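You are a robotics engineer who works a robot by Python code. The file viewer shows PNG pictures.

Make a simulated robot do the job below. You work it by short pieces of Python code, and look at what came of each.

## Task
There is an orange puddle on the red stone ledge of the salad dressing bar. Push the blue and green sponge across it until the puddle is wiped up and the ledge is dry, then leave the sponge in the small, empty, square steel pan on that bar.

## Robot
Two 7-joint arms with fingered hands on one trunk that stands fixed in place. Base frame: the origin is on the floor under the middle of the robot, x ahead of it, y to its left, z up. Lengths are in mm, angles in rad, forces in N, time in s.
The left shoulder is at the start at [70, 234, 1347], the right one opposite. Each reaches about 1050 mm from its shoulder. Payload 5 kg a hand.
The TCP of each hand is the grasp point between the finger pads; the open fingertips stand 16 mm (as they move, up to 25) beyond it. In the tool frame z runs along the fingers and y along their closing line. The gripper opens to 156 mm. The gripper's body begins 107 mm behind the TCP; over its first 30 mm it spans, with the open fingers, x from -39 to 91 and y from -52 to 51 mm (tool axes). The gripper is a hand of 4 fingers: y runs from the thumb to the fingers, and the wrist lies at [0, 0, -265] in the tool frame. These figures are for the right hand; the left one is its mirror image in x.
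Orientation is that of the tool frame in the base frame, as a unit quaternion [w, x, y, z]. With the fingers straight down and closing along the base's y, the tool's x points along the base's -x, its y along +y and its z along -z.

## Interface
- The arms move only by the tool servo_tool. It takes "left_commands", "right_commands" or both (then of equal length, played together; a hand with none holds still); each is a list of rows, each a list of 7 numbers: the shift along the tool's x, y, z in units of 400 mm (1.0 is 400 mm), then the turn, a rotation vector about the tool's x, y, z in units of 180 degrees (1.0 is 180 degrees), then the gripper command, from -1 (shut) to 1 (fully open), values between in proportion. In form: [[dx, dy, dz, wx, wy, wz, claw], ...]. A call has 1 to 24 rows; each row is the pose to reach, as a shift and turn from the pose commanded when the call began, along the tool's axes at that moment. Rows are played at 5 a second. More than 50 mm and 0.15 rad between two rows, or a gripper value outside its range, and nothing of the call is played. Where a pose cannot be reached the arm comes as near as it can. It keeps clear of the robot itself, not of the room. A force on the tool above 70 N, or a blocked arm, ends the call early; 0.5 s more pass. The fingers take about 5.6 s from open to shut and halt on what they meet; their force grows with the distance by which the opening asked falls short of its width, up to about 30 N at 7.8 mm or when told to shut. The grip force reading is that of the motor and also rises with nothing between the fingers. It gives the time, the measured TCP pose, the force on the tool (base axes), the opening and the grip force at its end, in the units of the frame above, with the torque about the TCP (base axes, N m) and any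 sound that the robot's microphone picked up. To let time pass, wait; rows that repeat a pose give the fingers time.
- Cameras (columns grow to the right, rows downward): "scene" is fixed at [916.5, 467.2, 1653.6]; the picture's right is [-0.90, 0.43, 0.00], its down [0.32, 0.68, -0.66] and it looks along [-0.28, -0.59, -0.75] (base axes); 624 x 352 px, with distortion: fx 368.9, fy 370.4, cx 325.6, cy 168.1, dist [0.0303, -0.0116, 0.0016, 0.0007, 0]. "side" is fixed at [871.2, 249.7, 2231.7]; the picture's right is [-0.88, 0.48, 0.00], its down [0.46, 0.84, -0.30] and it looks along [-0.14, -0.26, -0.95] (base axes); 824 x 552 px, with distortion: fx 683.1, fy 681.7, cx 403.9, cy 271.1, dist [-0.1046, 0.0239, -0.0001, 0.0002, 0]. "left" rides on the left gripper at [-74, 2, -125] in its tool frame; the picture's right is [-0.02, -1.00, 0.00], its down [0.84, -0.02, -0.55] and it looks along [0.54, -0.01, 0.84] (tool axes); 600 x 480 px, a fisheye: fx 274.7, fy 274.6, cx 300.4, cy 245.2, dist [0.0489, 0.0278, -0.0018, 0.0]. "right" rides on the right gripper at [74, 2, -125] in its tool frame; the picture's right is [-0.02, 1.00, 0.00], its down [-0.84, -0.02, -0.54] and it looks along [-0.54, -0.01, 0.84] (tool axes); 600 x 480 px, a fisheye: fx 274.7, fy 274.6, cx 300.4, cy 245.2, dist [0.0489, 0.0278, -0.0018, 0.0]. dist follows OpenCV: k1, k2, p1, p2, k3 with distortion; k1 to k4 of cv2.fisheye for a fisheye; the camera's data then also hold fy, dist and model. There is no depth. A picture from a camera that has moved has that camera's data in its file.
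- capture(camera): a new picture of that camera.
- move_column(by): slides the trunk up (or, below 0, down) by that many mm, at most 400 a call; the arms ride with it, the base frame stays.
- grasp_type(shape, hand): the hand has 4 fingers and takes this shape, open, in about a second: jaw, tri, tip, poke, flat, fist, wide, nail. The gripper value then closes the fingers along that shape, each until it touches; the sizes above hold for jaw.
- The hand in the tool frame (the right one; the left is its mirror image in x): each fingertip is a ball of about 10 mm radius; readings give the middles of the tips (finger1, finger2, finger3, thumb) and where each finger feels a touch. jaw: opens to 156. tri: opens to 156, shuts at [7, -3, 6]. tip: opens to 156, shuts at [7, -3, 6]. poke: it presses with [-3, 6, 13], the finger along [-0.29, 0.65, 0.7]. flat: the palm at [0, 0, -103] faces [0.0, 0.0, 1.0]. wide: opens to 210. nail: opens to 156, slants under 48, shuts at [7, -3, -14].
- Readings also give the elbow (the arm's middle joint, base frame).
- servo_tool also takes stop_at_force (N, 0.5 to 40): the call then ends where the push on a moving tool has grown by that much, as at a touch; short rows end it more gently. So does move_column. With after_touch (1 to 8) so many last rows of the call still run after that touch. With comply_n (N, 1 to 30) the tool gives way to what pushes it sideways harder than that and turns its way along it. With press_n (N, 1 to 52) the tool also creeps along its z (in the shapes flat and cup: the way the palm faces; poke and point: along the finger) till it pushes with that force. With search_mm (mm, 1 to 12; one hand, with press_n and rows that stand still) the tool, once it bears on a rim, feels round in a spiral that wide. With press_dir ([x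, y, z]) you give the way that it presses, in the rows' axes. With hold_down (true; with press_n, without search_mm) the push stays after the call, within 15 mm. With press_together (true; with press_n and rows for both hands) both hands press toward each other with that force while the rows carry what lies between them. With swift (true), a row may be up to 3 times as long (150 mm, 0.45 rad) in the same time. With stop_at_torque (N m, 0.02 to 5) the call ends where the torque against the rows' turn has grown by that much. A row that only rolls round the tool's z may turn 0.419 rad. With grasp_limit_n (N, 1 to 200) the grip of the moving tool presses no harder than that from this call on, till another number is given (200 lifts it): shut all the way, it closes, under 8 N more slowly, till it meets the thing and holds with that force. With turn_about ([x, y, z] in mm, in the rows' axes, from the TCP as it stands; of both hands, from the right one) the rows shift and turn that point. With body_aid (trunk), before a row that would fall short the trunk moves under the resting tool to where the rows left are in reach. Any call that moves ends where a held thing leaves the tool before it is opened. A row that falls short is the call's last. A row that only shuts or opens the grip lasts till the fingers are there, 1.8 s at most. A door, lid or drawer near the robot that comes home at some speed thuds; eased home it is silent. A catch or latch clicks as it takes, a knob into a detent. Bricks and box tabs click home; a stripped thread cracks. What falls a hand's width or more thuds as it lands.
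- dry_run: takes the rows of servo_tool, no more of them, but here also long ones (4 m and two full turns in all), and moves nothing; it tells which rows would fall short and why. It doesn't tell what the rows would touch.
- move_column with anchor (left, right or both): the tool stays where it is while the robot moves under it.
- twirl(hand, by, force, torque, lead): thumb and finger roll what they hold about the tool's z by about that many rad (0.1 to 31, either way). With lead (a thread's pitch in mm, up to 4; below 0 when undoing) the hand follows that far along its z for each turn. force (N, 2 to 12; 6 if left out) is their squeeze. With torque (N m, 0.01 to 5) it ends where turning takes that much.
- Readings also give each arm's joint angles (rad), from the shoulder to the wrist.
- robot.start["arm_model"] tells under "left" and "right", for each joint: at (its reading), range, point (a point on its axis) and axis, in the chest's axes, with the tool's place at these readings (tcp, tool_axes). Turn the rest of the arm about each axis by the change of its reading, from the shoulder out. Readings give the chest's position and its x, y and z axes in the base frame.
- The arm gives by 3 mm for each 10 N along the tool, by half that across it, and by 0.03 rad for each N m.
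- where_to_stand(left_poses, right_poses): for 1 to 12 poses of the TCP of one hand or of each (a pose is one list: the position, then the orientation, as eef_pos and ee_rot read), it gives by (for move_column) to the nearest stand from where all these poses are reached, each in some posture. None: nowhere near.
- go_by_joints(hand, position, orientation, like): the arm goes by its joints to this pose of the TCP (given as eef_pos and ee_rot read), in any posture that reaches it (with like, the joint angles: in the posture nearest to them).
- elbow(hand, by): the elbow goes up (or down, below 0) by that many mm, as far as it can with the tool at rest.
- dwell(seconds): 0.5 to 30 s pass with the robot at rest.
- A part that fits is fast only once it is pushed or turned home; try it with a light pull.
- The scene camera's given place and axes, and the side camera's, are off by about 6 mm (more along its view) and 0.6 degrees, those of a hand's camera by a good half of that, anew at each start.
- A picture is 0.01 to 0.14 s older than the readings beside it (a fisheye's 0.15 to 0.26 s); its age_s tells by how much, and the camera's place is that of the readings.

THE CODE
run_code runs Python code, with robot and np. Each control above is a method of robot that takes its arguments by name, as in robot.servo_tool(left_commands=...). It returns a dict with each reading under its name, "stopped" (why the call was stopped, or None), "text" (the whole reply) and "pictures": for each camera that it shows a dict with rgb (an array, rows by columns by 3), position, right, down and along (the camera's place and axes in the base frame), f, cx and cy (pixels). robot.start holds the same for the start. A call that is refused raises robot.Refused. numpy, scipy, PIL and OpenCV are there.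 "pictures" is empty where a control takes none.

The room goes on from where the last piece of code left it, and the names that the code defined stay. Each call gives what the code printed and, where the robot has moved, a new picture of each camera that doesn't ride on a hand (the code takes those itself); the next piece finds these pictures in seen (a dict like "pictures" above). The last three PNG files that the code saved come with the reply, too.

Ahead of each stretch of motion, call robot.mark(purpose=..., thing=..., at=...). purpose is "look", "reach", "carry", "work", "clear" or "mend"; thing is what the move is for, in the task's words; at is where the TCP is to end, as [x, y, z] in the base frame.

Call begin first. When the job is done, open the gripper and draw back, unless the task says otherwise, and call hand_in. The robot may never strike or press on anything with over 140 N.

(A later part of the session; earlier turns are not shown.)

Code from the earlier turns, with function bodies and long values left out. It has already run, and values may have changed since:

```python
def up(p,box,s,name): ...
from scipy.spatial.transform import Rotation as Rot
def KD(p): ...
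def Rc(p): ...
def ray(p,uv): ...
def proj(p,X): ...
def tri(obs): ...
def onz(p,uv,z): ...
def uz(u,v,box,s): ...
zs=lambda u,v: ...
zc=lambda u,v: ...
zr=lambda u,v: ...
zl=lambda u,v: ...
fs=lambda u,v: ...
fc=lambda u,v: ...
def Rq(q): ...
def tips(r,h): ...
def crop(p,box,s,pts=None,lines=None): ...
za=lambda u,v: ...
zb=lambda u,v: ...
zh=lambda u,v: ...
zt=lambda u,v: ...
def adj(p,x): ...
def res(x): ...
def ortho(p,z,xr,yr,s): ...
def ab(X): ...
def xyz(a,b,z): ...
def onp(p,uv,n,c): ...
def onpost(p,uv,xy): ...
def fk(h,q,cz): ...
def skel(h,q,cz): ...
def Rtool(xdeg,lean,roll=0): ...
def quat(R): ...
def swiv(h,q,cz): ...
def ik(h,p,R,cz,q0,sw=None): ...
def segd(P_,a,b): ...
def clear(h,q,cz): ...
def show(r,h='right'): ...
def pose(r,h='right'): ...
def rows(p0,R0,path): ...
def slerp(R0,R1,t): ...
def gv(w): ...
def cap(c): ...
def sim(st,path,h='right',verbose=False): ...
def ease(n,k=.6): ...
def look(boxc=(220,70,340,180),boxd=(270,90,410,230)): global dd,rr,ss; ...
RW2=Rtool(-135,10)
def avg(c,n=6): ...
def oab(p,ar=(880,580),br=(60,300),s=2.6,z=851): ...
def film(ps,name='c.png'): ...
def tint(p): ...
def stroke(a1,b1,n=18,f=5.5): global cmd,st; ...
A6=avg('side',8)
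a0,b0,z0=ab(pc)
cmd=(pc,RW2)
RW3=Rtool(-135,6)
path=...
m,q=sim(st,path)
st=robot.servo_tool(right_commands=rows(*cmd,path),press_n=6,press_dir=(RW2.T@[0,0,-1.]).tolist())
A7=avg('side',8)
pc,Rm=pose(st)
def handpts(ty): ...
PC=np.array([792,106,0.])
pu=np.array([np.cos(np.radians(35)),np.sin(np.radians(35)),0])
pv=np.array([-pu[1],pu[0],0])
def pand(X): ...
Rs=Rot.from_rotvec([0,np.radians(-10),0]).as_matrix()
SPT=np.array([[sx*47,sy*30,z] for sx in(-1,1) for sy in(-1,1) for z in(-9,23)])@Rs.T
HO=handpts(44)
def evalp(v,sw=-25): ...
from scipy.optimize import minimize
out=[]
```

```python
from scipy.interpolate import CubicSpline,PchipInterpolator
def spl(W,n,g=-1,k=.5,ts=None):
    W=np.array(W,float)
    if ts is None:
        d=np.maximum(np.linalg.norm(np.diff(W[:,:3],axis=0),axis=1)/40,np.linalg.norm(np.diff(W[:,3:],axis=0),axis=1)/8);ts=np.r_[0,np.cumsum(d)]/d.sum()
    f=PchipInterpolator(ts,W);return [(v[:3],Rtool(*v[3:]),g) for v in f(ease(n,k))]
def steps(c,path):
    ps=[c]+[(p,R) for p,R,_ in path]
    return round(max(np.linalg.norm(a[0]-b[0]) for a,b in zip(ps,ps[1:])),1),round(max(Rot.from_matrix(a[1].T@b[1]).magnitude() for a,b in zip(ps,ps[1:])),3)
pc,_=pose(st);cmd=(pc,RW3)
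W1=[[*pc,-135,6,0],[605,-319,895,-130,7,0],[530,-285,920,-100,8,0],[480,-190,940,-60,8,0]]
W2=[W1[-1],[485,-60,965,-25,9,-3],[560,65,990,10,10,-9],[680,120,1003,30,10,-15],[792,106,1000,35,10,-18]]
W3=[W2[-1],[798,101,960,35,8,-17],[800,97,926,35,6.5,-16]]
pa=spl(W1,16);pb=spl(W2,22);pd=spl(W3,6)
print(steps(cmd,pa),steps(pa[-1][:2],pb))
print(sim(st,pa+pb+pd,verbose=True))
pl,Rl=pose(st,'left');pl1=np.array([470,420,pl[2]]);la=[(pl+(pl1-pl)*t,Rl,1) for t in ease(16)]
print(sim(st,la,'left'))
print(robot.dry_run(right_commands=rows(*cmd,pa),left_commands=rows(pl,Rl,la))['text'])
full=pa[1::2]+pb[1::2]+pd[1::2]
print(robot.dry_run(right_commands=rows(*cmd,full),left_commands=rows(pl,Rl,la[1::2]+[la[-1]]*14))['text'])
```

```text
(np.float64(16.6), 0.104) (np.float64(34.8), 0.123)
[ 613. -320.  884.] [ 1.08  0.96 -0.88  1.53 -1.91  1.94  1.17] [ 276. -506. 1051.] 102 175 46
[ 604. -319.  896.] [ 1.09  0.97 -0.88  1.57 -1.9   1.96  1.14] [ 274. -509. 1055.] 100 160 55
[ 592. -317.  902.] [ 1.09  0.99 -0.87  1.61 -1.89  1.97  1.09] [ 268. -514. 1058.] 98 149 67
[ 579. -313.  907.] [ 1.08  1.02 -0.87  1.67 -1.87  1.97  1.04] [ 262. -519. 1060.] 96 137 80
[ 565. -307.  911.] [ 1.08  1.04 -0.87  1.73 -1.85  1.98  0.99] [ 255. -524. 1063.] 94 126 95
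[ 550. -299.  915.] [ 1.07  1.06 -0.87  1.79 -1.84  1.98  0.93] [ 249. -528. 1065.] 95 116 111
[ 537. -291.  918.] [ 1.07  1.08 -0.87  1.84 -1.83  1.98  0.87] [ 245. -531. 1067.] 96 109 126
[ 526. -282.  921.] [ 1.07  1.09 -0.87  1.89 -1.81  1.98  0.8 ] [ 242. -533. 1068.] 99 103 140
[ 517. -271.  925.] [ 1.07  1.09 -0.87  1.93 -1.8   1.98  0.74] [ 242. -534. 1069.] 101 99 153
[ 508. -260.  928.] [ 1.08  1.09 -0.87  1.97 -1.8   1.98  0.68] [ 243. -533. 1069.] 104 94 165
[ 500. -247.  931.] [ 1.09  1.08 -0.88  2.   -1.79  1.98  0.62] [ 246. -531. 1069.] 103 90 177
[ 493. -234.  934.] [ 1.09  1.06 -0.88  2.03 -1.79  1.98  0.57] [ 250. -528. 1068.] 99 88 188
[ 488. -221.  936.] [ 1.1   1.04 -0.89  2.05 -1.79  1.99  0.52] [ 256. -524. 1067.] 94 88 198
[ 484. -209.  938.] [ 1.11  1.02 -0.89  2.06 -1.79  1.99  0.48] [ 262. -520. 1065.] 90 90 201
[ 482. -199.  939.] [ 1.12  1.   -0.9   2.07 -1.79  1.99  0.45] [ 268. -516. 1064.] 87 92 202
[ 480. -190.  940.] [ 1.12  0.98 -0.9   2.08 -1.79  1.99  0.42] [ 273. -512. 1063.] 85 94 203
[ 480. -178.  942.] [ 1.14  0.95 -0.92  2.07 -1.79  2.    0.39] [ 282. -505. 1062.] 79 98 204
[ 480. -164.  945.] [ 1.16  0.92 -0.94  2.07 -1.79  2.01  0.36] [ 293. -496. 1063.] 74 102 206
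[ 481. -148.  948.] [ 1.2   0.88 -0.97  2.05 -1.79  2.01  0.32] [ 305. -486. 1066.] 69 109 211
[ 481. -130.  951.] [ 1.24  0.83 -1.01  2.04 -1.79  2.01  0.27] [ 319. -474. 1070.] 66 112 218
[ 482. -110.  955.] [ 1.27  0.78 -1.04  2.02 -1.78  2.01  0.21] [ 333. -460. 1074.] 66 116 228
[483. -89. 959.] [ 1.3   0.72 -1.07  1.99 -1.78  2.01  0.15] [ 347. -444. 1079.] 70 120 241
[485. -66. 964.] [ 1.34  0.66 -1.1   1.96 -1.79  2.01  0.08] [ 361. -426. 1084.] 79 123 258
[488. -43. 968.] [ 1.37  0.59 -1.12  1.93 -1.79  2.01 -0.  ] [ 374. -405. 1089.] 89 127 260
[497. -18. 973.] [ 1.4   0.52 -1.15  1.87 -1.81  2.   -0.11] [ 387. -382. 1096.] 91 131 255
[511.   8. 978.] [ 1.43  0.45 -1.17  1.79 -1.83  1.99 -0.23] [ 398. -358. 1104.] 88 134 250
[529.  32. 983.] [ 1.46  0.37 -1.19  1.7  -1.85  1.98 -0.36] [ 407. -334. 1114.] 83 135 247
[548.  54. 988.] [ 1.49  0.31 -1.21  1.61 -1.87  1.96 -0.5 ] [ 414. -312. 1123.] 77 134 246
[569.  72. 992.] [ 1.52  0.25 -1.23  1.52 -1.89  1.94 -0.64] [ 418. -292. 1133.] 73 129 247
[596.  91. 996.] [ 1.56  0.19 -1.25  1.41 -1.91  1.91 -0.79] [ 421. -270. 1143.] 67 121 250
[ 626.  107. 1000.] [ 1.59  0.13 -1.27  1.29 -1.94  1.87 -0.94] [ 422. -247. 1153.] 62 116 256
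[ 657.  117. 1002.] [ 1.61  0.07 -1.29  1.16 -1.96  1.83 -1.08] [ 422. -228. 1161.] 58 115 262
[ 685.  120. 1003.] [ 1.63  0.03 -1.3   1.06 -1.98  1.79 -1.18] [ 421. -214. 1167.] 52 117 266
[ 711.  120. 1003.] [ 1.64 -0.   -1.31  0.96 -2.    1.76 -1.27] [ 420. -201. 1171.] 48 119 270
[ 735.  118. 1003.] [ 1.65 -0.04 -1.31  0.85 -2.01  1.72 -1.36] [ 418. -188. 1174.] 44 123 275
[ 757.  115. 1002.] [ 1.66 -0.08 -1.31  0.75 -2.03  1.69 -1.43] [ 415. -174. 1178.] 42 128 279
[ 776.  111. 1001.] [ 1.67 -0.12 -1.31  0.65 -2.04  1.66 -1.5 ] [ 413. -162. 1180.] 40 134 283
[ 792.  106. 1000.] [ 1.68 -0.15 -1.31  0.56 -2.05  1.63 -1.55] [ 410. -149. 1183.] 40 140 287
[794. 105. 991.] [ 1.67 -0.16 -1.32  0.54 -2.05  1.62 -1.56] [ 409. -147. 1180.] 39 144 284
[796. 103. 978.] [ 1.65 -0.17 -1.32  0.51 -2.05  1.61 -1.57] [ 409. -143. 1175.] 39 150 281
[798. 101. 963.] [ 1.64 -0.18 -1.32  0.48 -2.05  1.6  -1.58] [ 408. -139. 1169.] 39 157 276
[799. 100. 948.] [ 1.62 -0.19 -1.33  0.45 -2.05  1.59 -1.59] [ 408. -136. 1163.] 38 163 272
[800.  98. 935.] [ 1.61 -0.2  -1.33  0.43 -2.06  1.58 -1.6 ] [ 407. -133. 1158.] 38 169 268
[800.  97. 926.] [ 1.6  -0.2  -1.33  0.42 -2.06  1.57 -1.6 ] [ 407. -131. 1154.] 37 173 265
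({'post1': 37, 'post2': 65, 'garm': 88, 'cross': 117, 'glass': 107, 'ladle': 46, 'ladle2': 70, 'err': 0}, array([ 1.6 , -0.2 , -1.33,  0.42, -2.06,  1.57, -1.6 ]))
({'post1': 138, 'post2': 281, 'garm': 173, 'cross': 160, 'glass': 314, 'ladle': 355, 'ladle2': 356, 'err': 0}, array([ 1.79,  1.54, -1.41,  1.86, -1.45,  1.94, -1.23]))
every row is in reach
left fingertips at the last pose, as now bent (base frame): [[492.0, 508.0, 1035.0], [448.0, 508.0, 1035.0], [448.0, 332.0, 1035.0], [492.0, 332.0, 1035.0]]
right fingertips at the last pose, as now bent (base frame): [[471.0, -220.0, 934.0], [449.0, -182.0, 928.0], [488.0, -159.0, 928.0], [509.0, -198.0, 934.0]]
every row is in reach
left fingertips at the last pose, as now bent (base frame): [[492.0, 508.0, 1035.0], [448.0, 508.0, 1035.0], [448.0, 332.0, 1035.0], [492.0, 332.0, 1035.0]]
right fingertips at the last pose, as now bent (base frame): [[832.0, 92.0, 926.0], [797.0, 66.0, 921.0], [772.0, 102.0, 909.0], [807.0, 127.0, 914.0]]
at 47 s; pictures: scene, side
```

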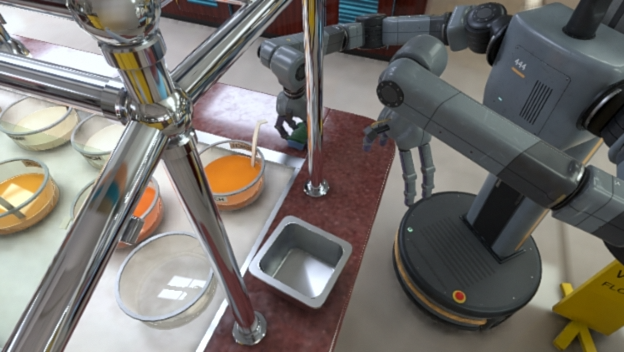

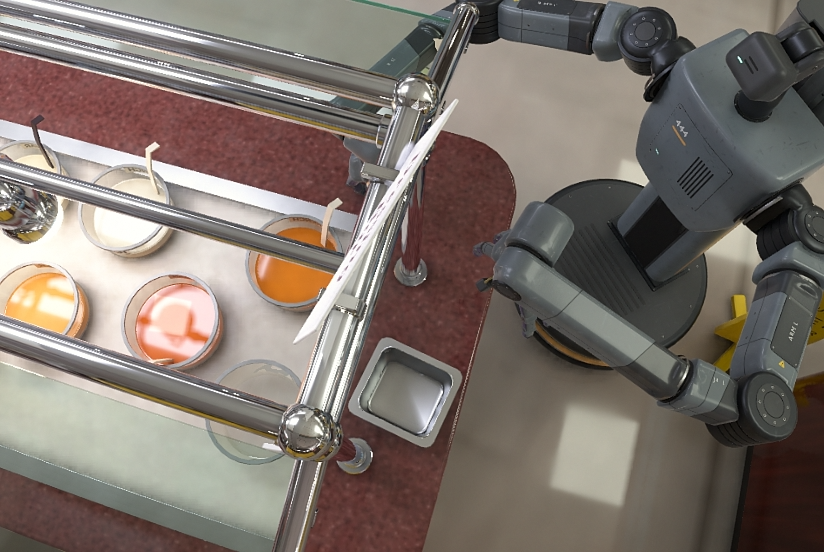

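```python
pa=spl(W1,14);la=[(pl+(pl1-pl)*t,Rl,1) for t in ease(14)]
robot.mark(purpose='carry',thing='blue and green sponge',at=[800,97,926])
st=robot.servo_tool(right_commands=rows(*cmd,pa),left_commands=rows(pl,Rl,la));show(st);print(st['left_eef_pos'],st['left_elbow'])
cmd=pa[-1][:2]
look();A8=avg('side',8);print(tint(A8));film([avg('right',4),A8,avg('scene',4)])
```

```text
stopped None t 50.6
  right_eef_pos [479.6, -189.2, 936.5]
  right_ee_rot [0.033, 0.863, -0.5, 0.062]
  right_force [0.2, -0.5, 0.6]
  right_ft_torque [0.04, 0.0, -0.02]
  right_opening 27.9
  right_finger_force 3.4
  right_shape jaw
  right_fingertips [[21.9, 26.0, 7.8], [-22.3, 28.1, 7.5], [-22.4, -26.3, 6.4], [21.2, -22.1, 7.5]]
  right_joint angles [1.337, 1.049, -1.148, 2.077, -1.7, 1.878, 0.447]
  right_elbow [268.0, -524.5, 1104.5]
  right joints allow a turn about the tool's z of [2.443, -3.316]
  chest position [0.3, -0.2, 1137.2]
[469.1, 420.7, 1040.7] [106.9, 585.0, 1151.5]
[[24 28 28 24 28 29 29 17 13 21]
 [27 26 24 22 27 29 23 21 18 21]
 [28 24 26 16 18 26 25 13 21 26]
 [24 18 13 11 12 16 25 21 27 22]
 [25 17 18 12 14 18 26 24 37 34]
 [20 22 18 19 21 23 20 10 43 67]
 [18 27 26 24 21 25 25 18 44 68]
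 [20 24 21 25 24 25 24 27 50 48]
 [23 20 23 24 26 24 27 27 30 25]
 [26 23 25 28 27 23 25 27 22 37]
 [25 30 26 24 25 27 29 27 27 24]
 [22 28 25 30 29 23 24 26 24 19]
 [24 24 26 28 27 26 22 22 25 21]
 [25 19 22 27 24 31 31 23 24 19]]
at 51 s; pictures: scene, side, a.png, b.png, c.png
```

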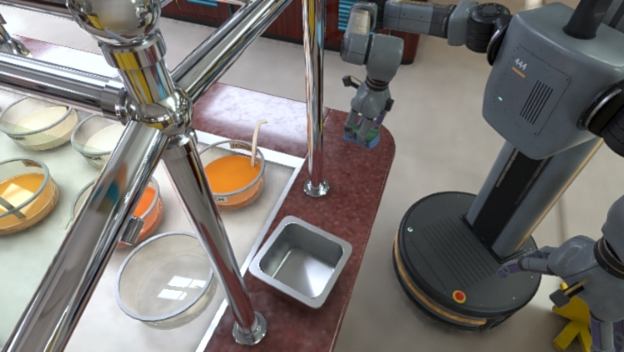

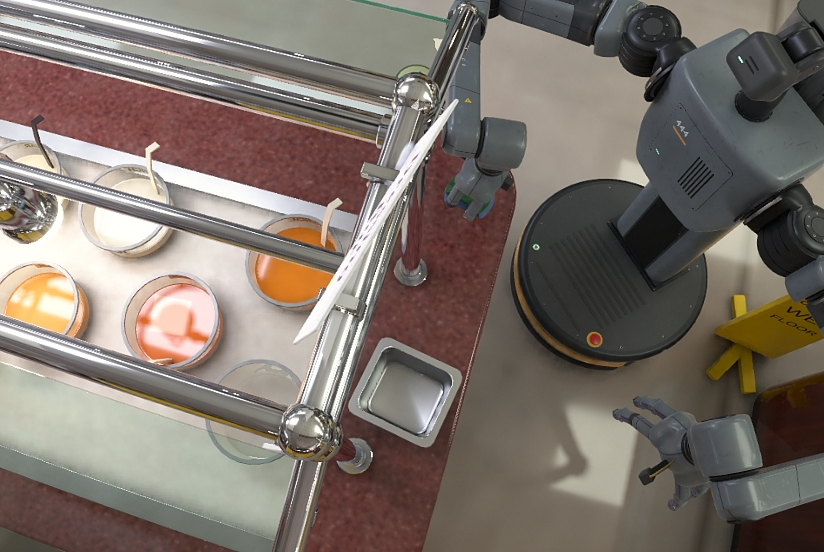

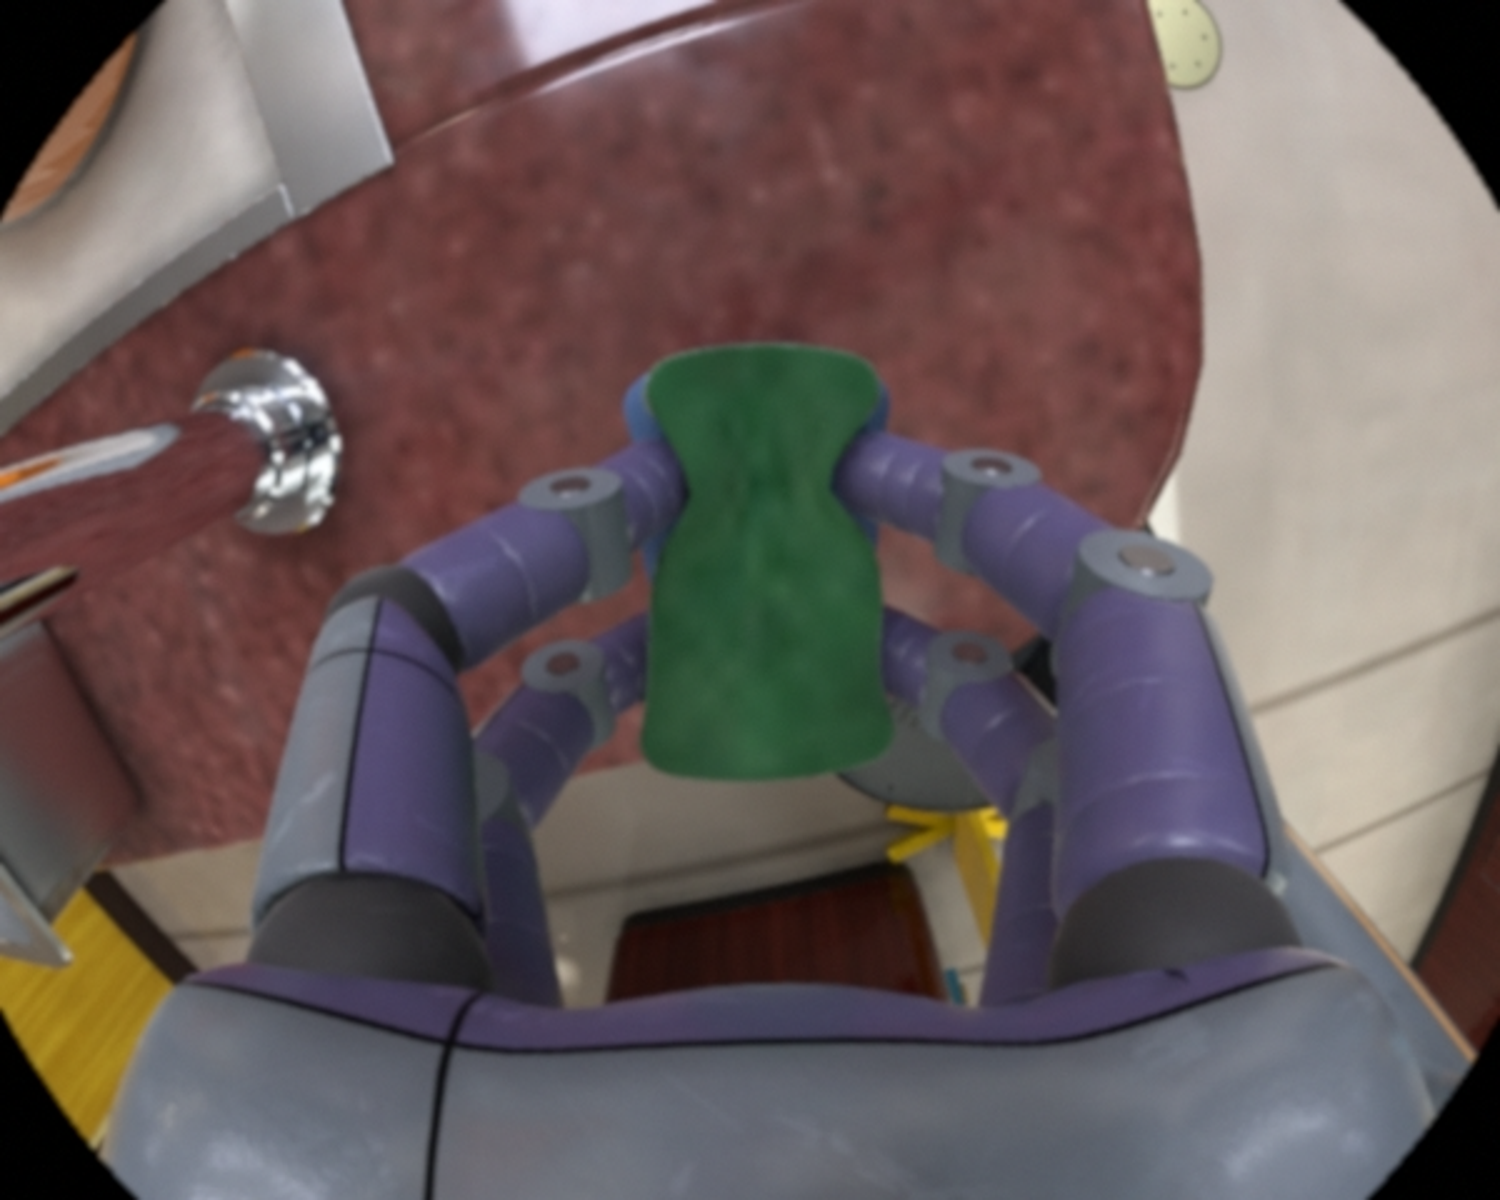

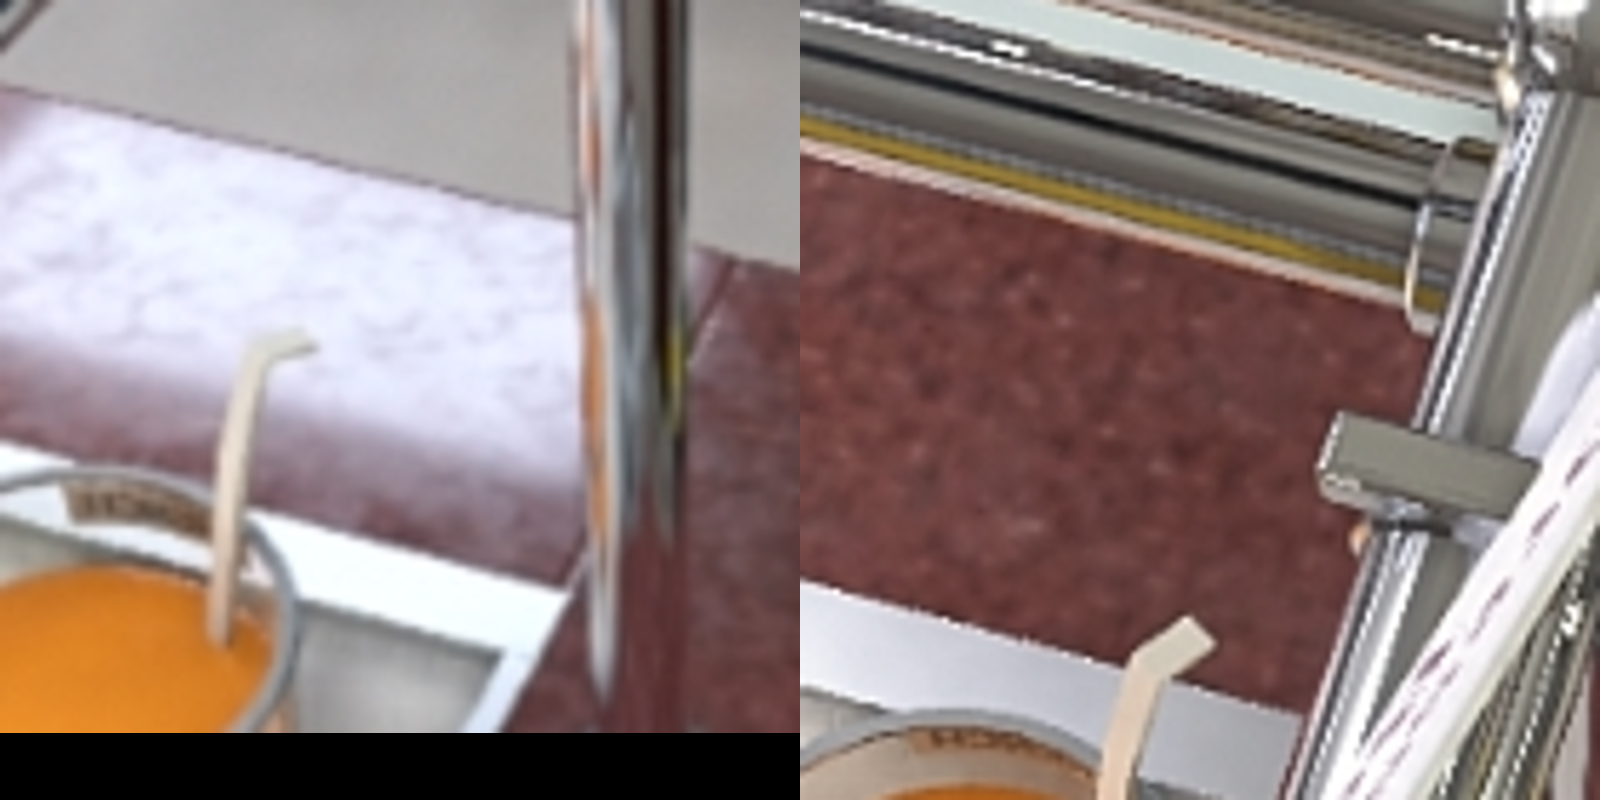

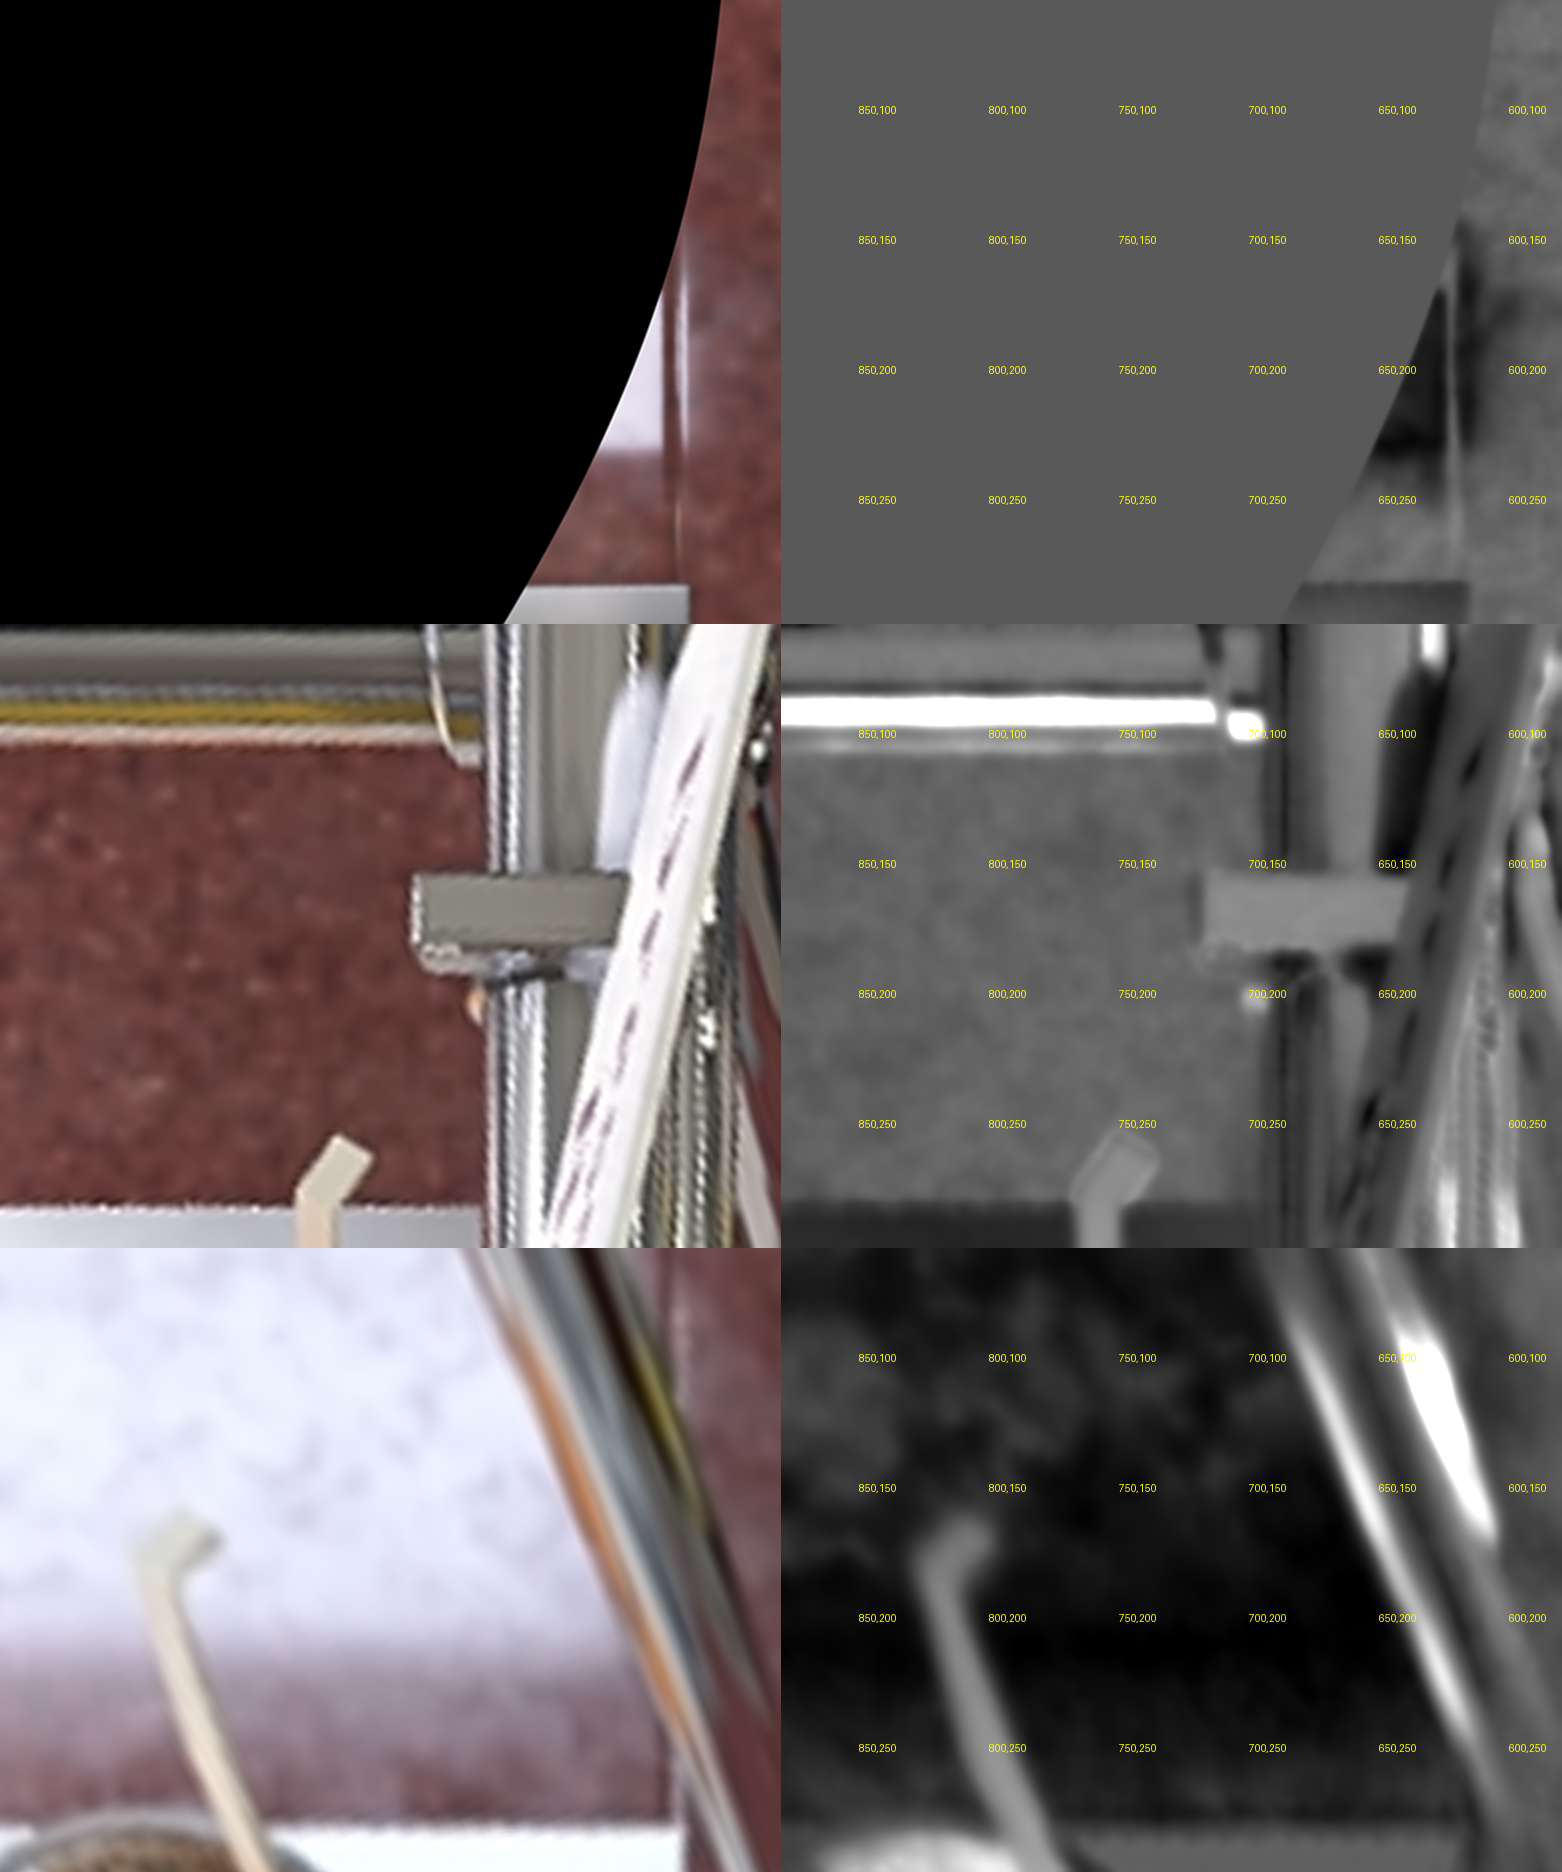

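```python
pc,_=pose(st);cmd=(pc,cmd[1])
W2[0]=[*pc,-60,8,0];pb=spl(W2,22,k=.75)
m,q=sim(st,pb);print(m,q,steps(cmd,pb))
print([round(float((p+SPT@R.T)[:,2].min())) for p,R,_ in pb])
d=robot.dry_run(right_commands=rows(*cmd,pb));print(d['text'])
assert m['post1']>30 and 'every row is in reach' in d['text']
st=robot.servo_tool(right_commands=rows(*cmd,pb));show(st);cmd=pb[-1][:2]
print(clear('right',st['right_joint angles'],st['chest position'][2]))
look((220,150,400,330),(320,290,500,470))
RIM=np.array([PC+pu*69*i+pv*75.5*j+[0,0,950] for i,j in[(1,1),(1,0),(1,-1),(0,-1),(-1,-1),(-1,0),(-1,1),(0,1),(1,1)]])
crop(rr,(0,0,600,480),2.5,tips(st,'right'),[RIM]).save('a.png')
```

```text
{'post1': 40, 'post2': 83, 'garm': 90, 'cross': 117, 'glass': 108, 'ladle': 203, 'ladle2': 222, 'err': 0} [ 1.7  -0.15 -1.39  0.55 -1.97  1.61 -1.55] (np.float64(37.5), 0.134)
[914, 916, 919, 923, 927, 932, 937, 942, 947, 952, 957, 961, 965, 969, 972, 973, 973, 972, 972, 971, 970, 969]
every row is in reach
right fingertips at the last pose, as now bent (base frame): [[826.0, 99.0, 1005.0], [793.0, 70.0, 999.0], [763.0, 112.0, 982.0], [799.0, 137.0, 990.0]]
stopped None t 55.4
  right_eef_pos [792.7, 106.1, 999.3]
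  right_ee_rot [0.122, 0.935, 0.307, 0.128]
  right_force [0.2, -0.3, -0.7]
  right_ft_torque [-0.03, 0.03, 0.01]
  right_opening 27.4
  right_finger_force 4.3
  right_shape jaw
  right_fingertips [[21.9, 26.0, 7.8], [-22.4, 27.2, 6.3], [-22.4, -26.3, 6.4], [21.4, -21.9, 6.6]]
  right_joint angles [1.752, -0.154, -1.541, 0.532, -1.803, 1.573, -1.538]
  right_elbow [408.7, -148.0, 1200.6]
  right joints allow a turn about the tool's z of [4.538, -1.396]
  chest position [0.4, -0.2, 1137.0]
{'post1': 42, 'post2': 83, 'garm': 123, 'cross': 118, 'glass': 137, 'ladle': 300, 'ladle2': 303}
at 55 s; pictures: scene, side, b.png, a.png
```

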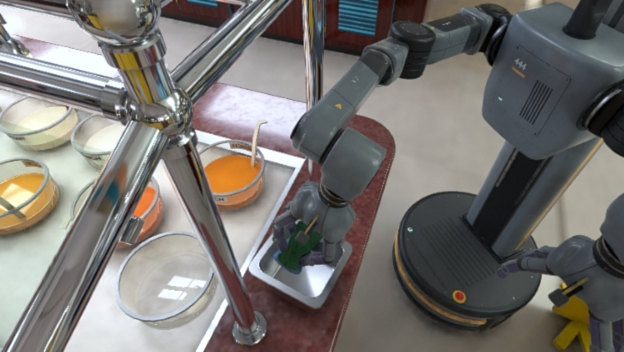

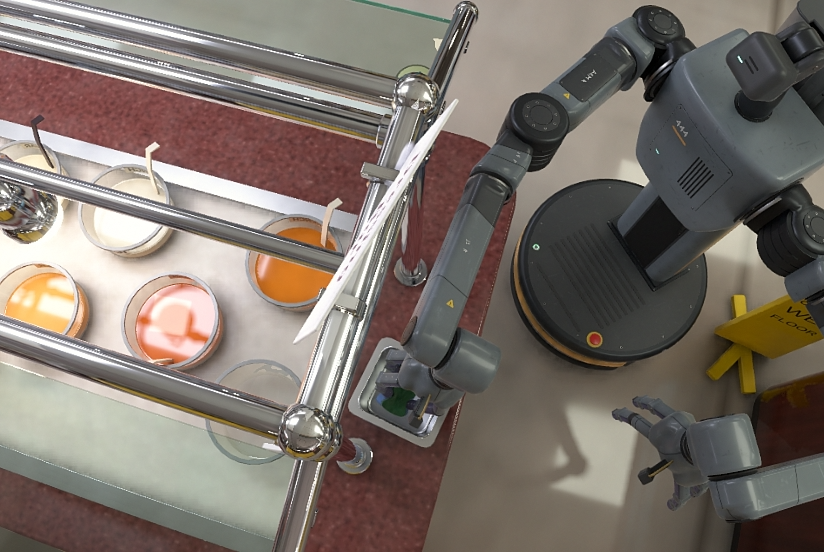

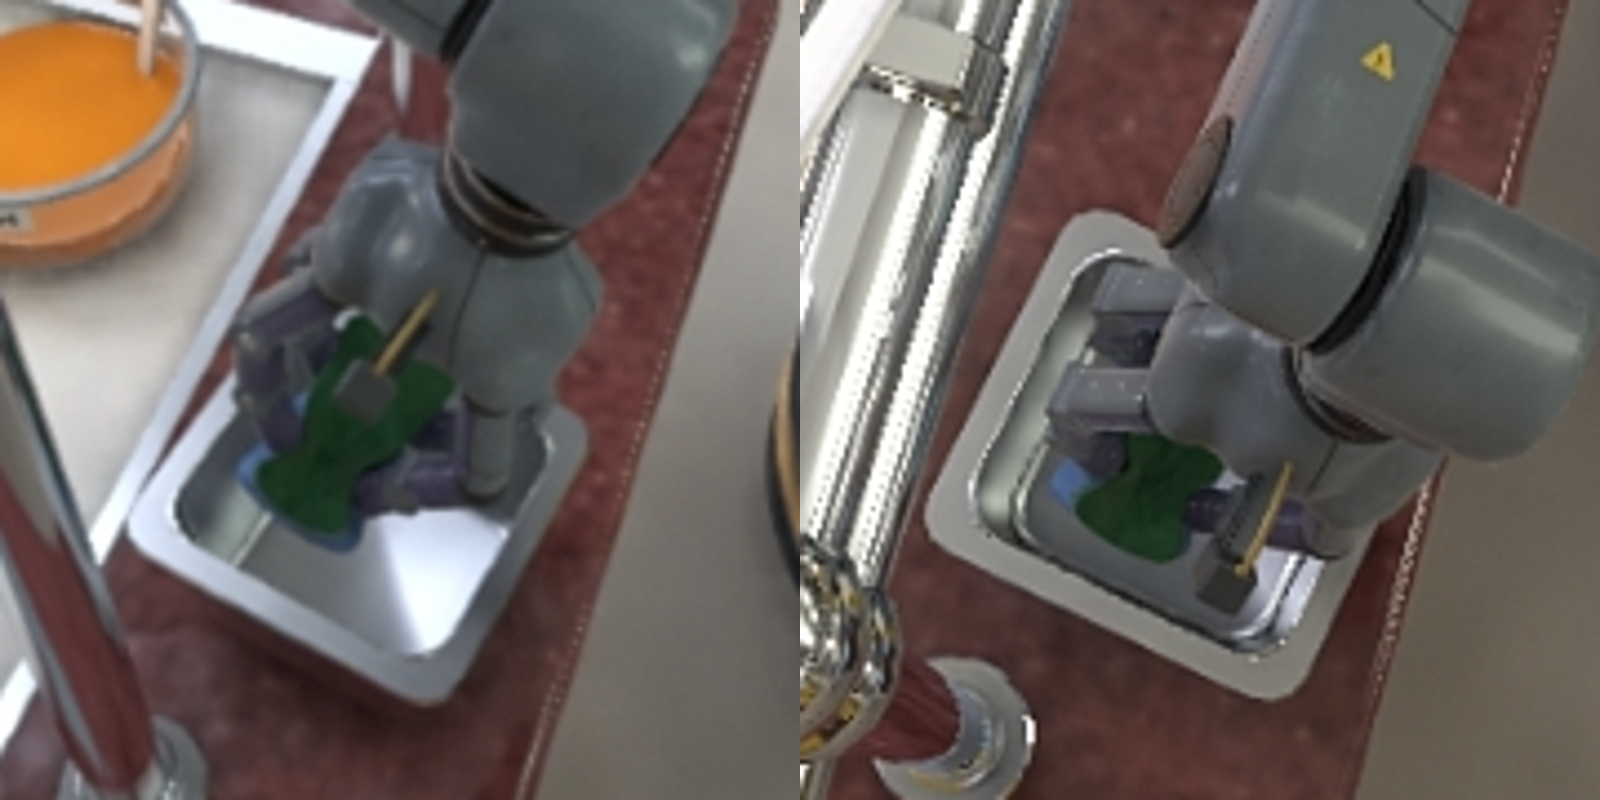

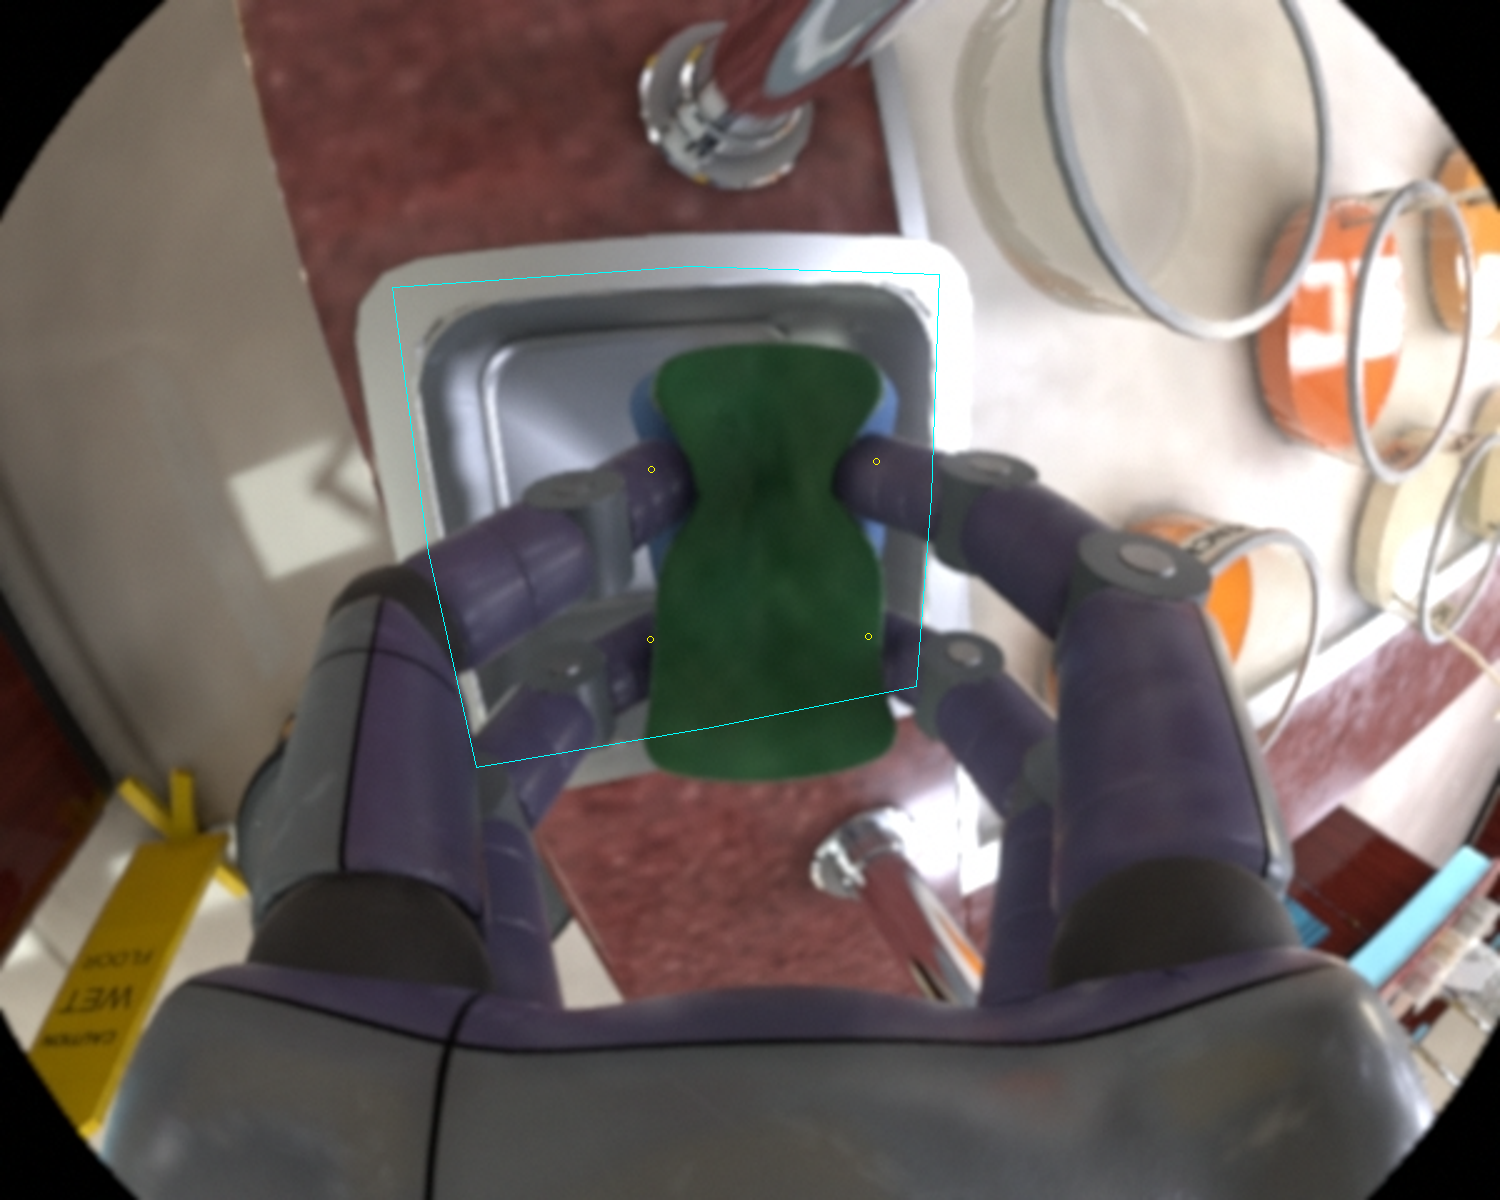

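```python
W3=[W2[-1],[796,100,960,35,8,-17],[799,95,926,35,6.5,-16]];pd=spl(W3,7)
print(np.round(evalp(np.array(W3[-1],float),10)[:7]),sim(st,pd))
robot.mark(purpose='carry',thing='blue and green sponge',at=[799,95,926])
st=robot.servo_tool(right_commands=rows(*cmd,pd),stop_at_force=3);show(st);cmd=pd[-1][:2]
look((220,170,380,330),(320,300,480,460))
crop(rr,(0,0,600,480),2.5,tips(st,'right'),[RIM]).save('a.png')
```

```text
[  4.  17.  35. 761.   0.  52.  41.] ({'post1': 35, 'post2': 66, 'garm': 125, 'cross': 123, 'glass': 138, 'ladle': 269, 'ladle2': 271, 'err': 0}, array([ 1.65, -0.19, -1.56,  0.43, -1.81,  1.53, -1.58]))
stopped None t 59.0
  right_eef_pos [799.8, 96.6, 924.9]
  right_ee_rot [0.117, 0.94, 0.306, 0.095]
  right_force [-0.6, -0.7, -0.7]
  right_ft_torque [-0.01, 0.02, 0.02]
  right_opening 27.4
  right_finger_force 3.7
  right_shape jaw
  right_fingertips [[21.9, 26.0, 7.8], [-22.4, 27.2, 6.3], [-22.4, -26.3, 6.4], [21.4, -21.9, 6.6]]
  right_joint angles [1.655, -0.195, -1.566, 0.421, -1.806, 1.529, -1.583]
  right_elbow [405.5, -134.8, 1165.9]
  right joints allow a turn about the tool's z of [4.538, -1.396]
  chest position [0.3, 0.3, 1137.0]
at 59 s; pictures: scene, side, b.png, a.png
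```

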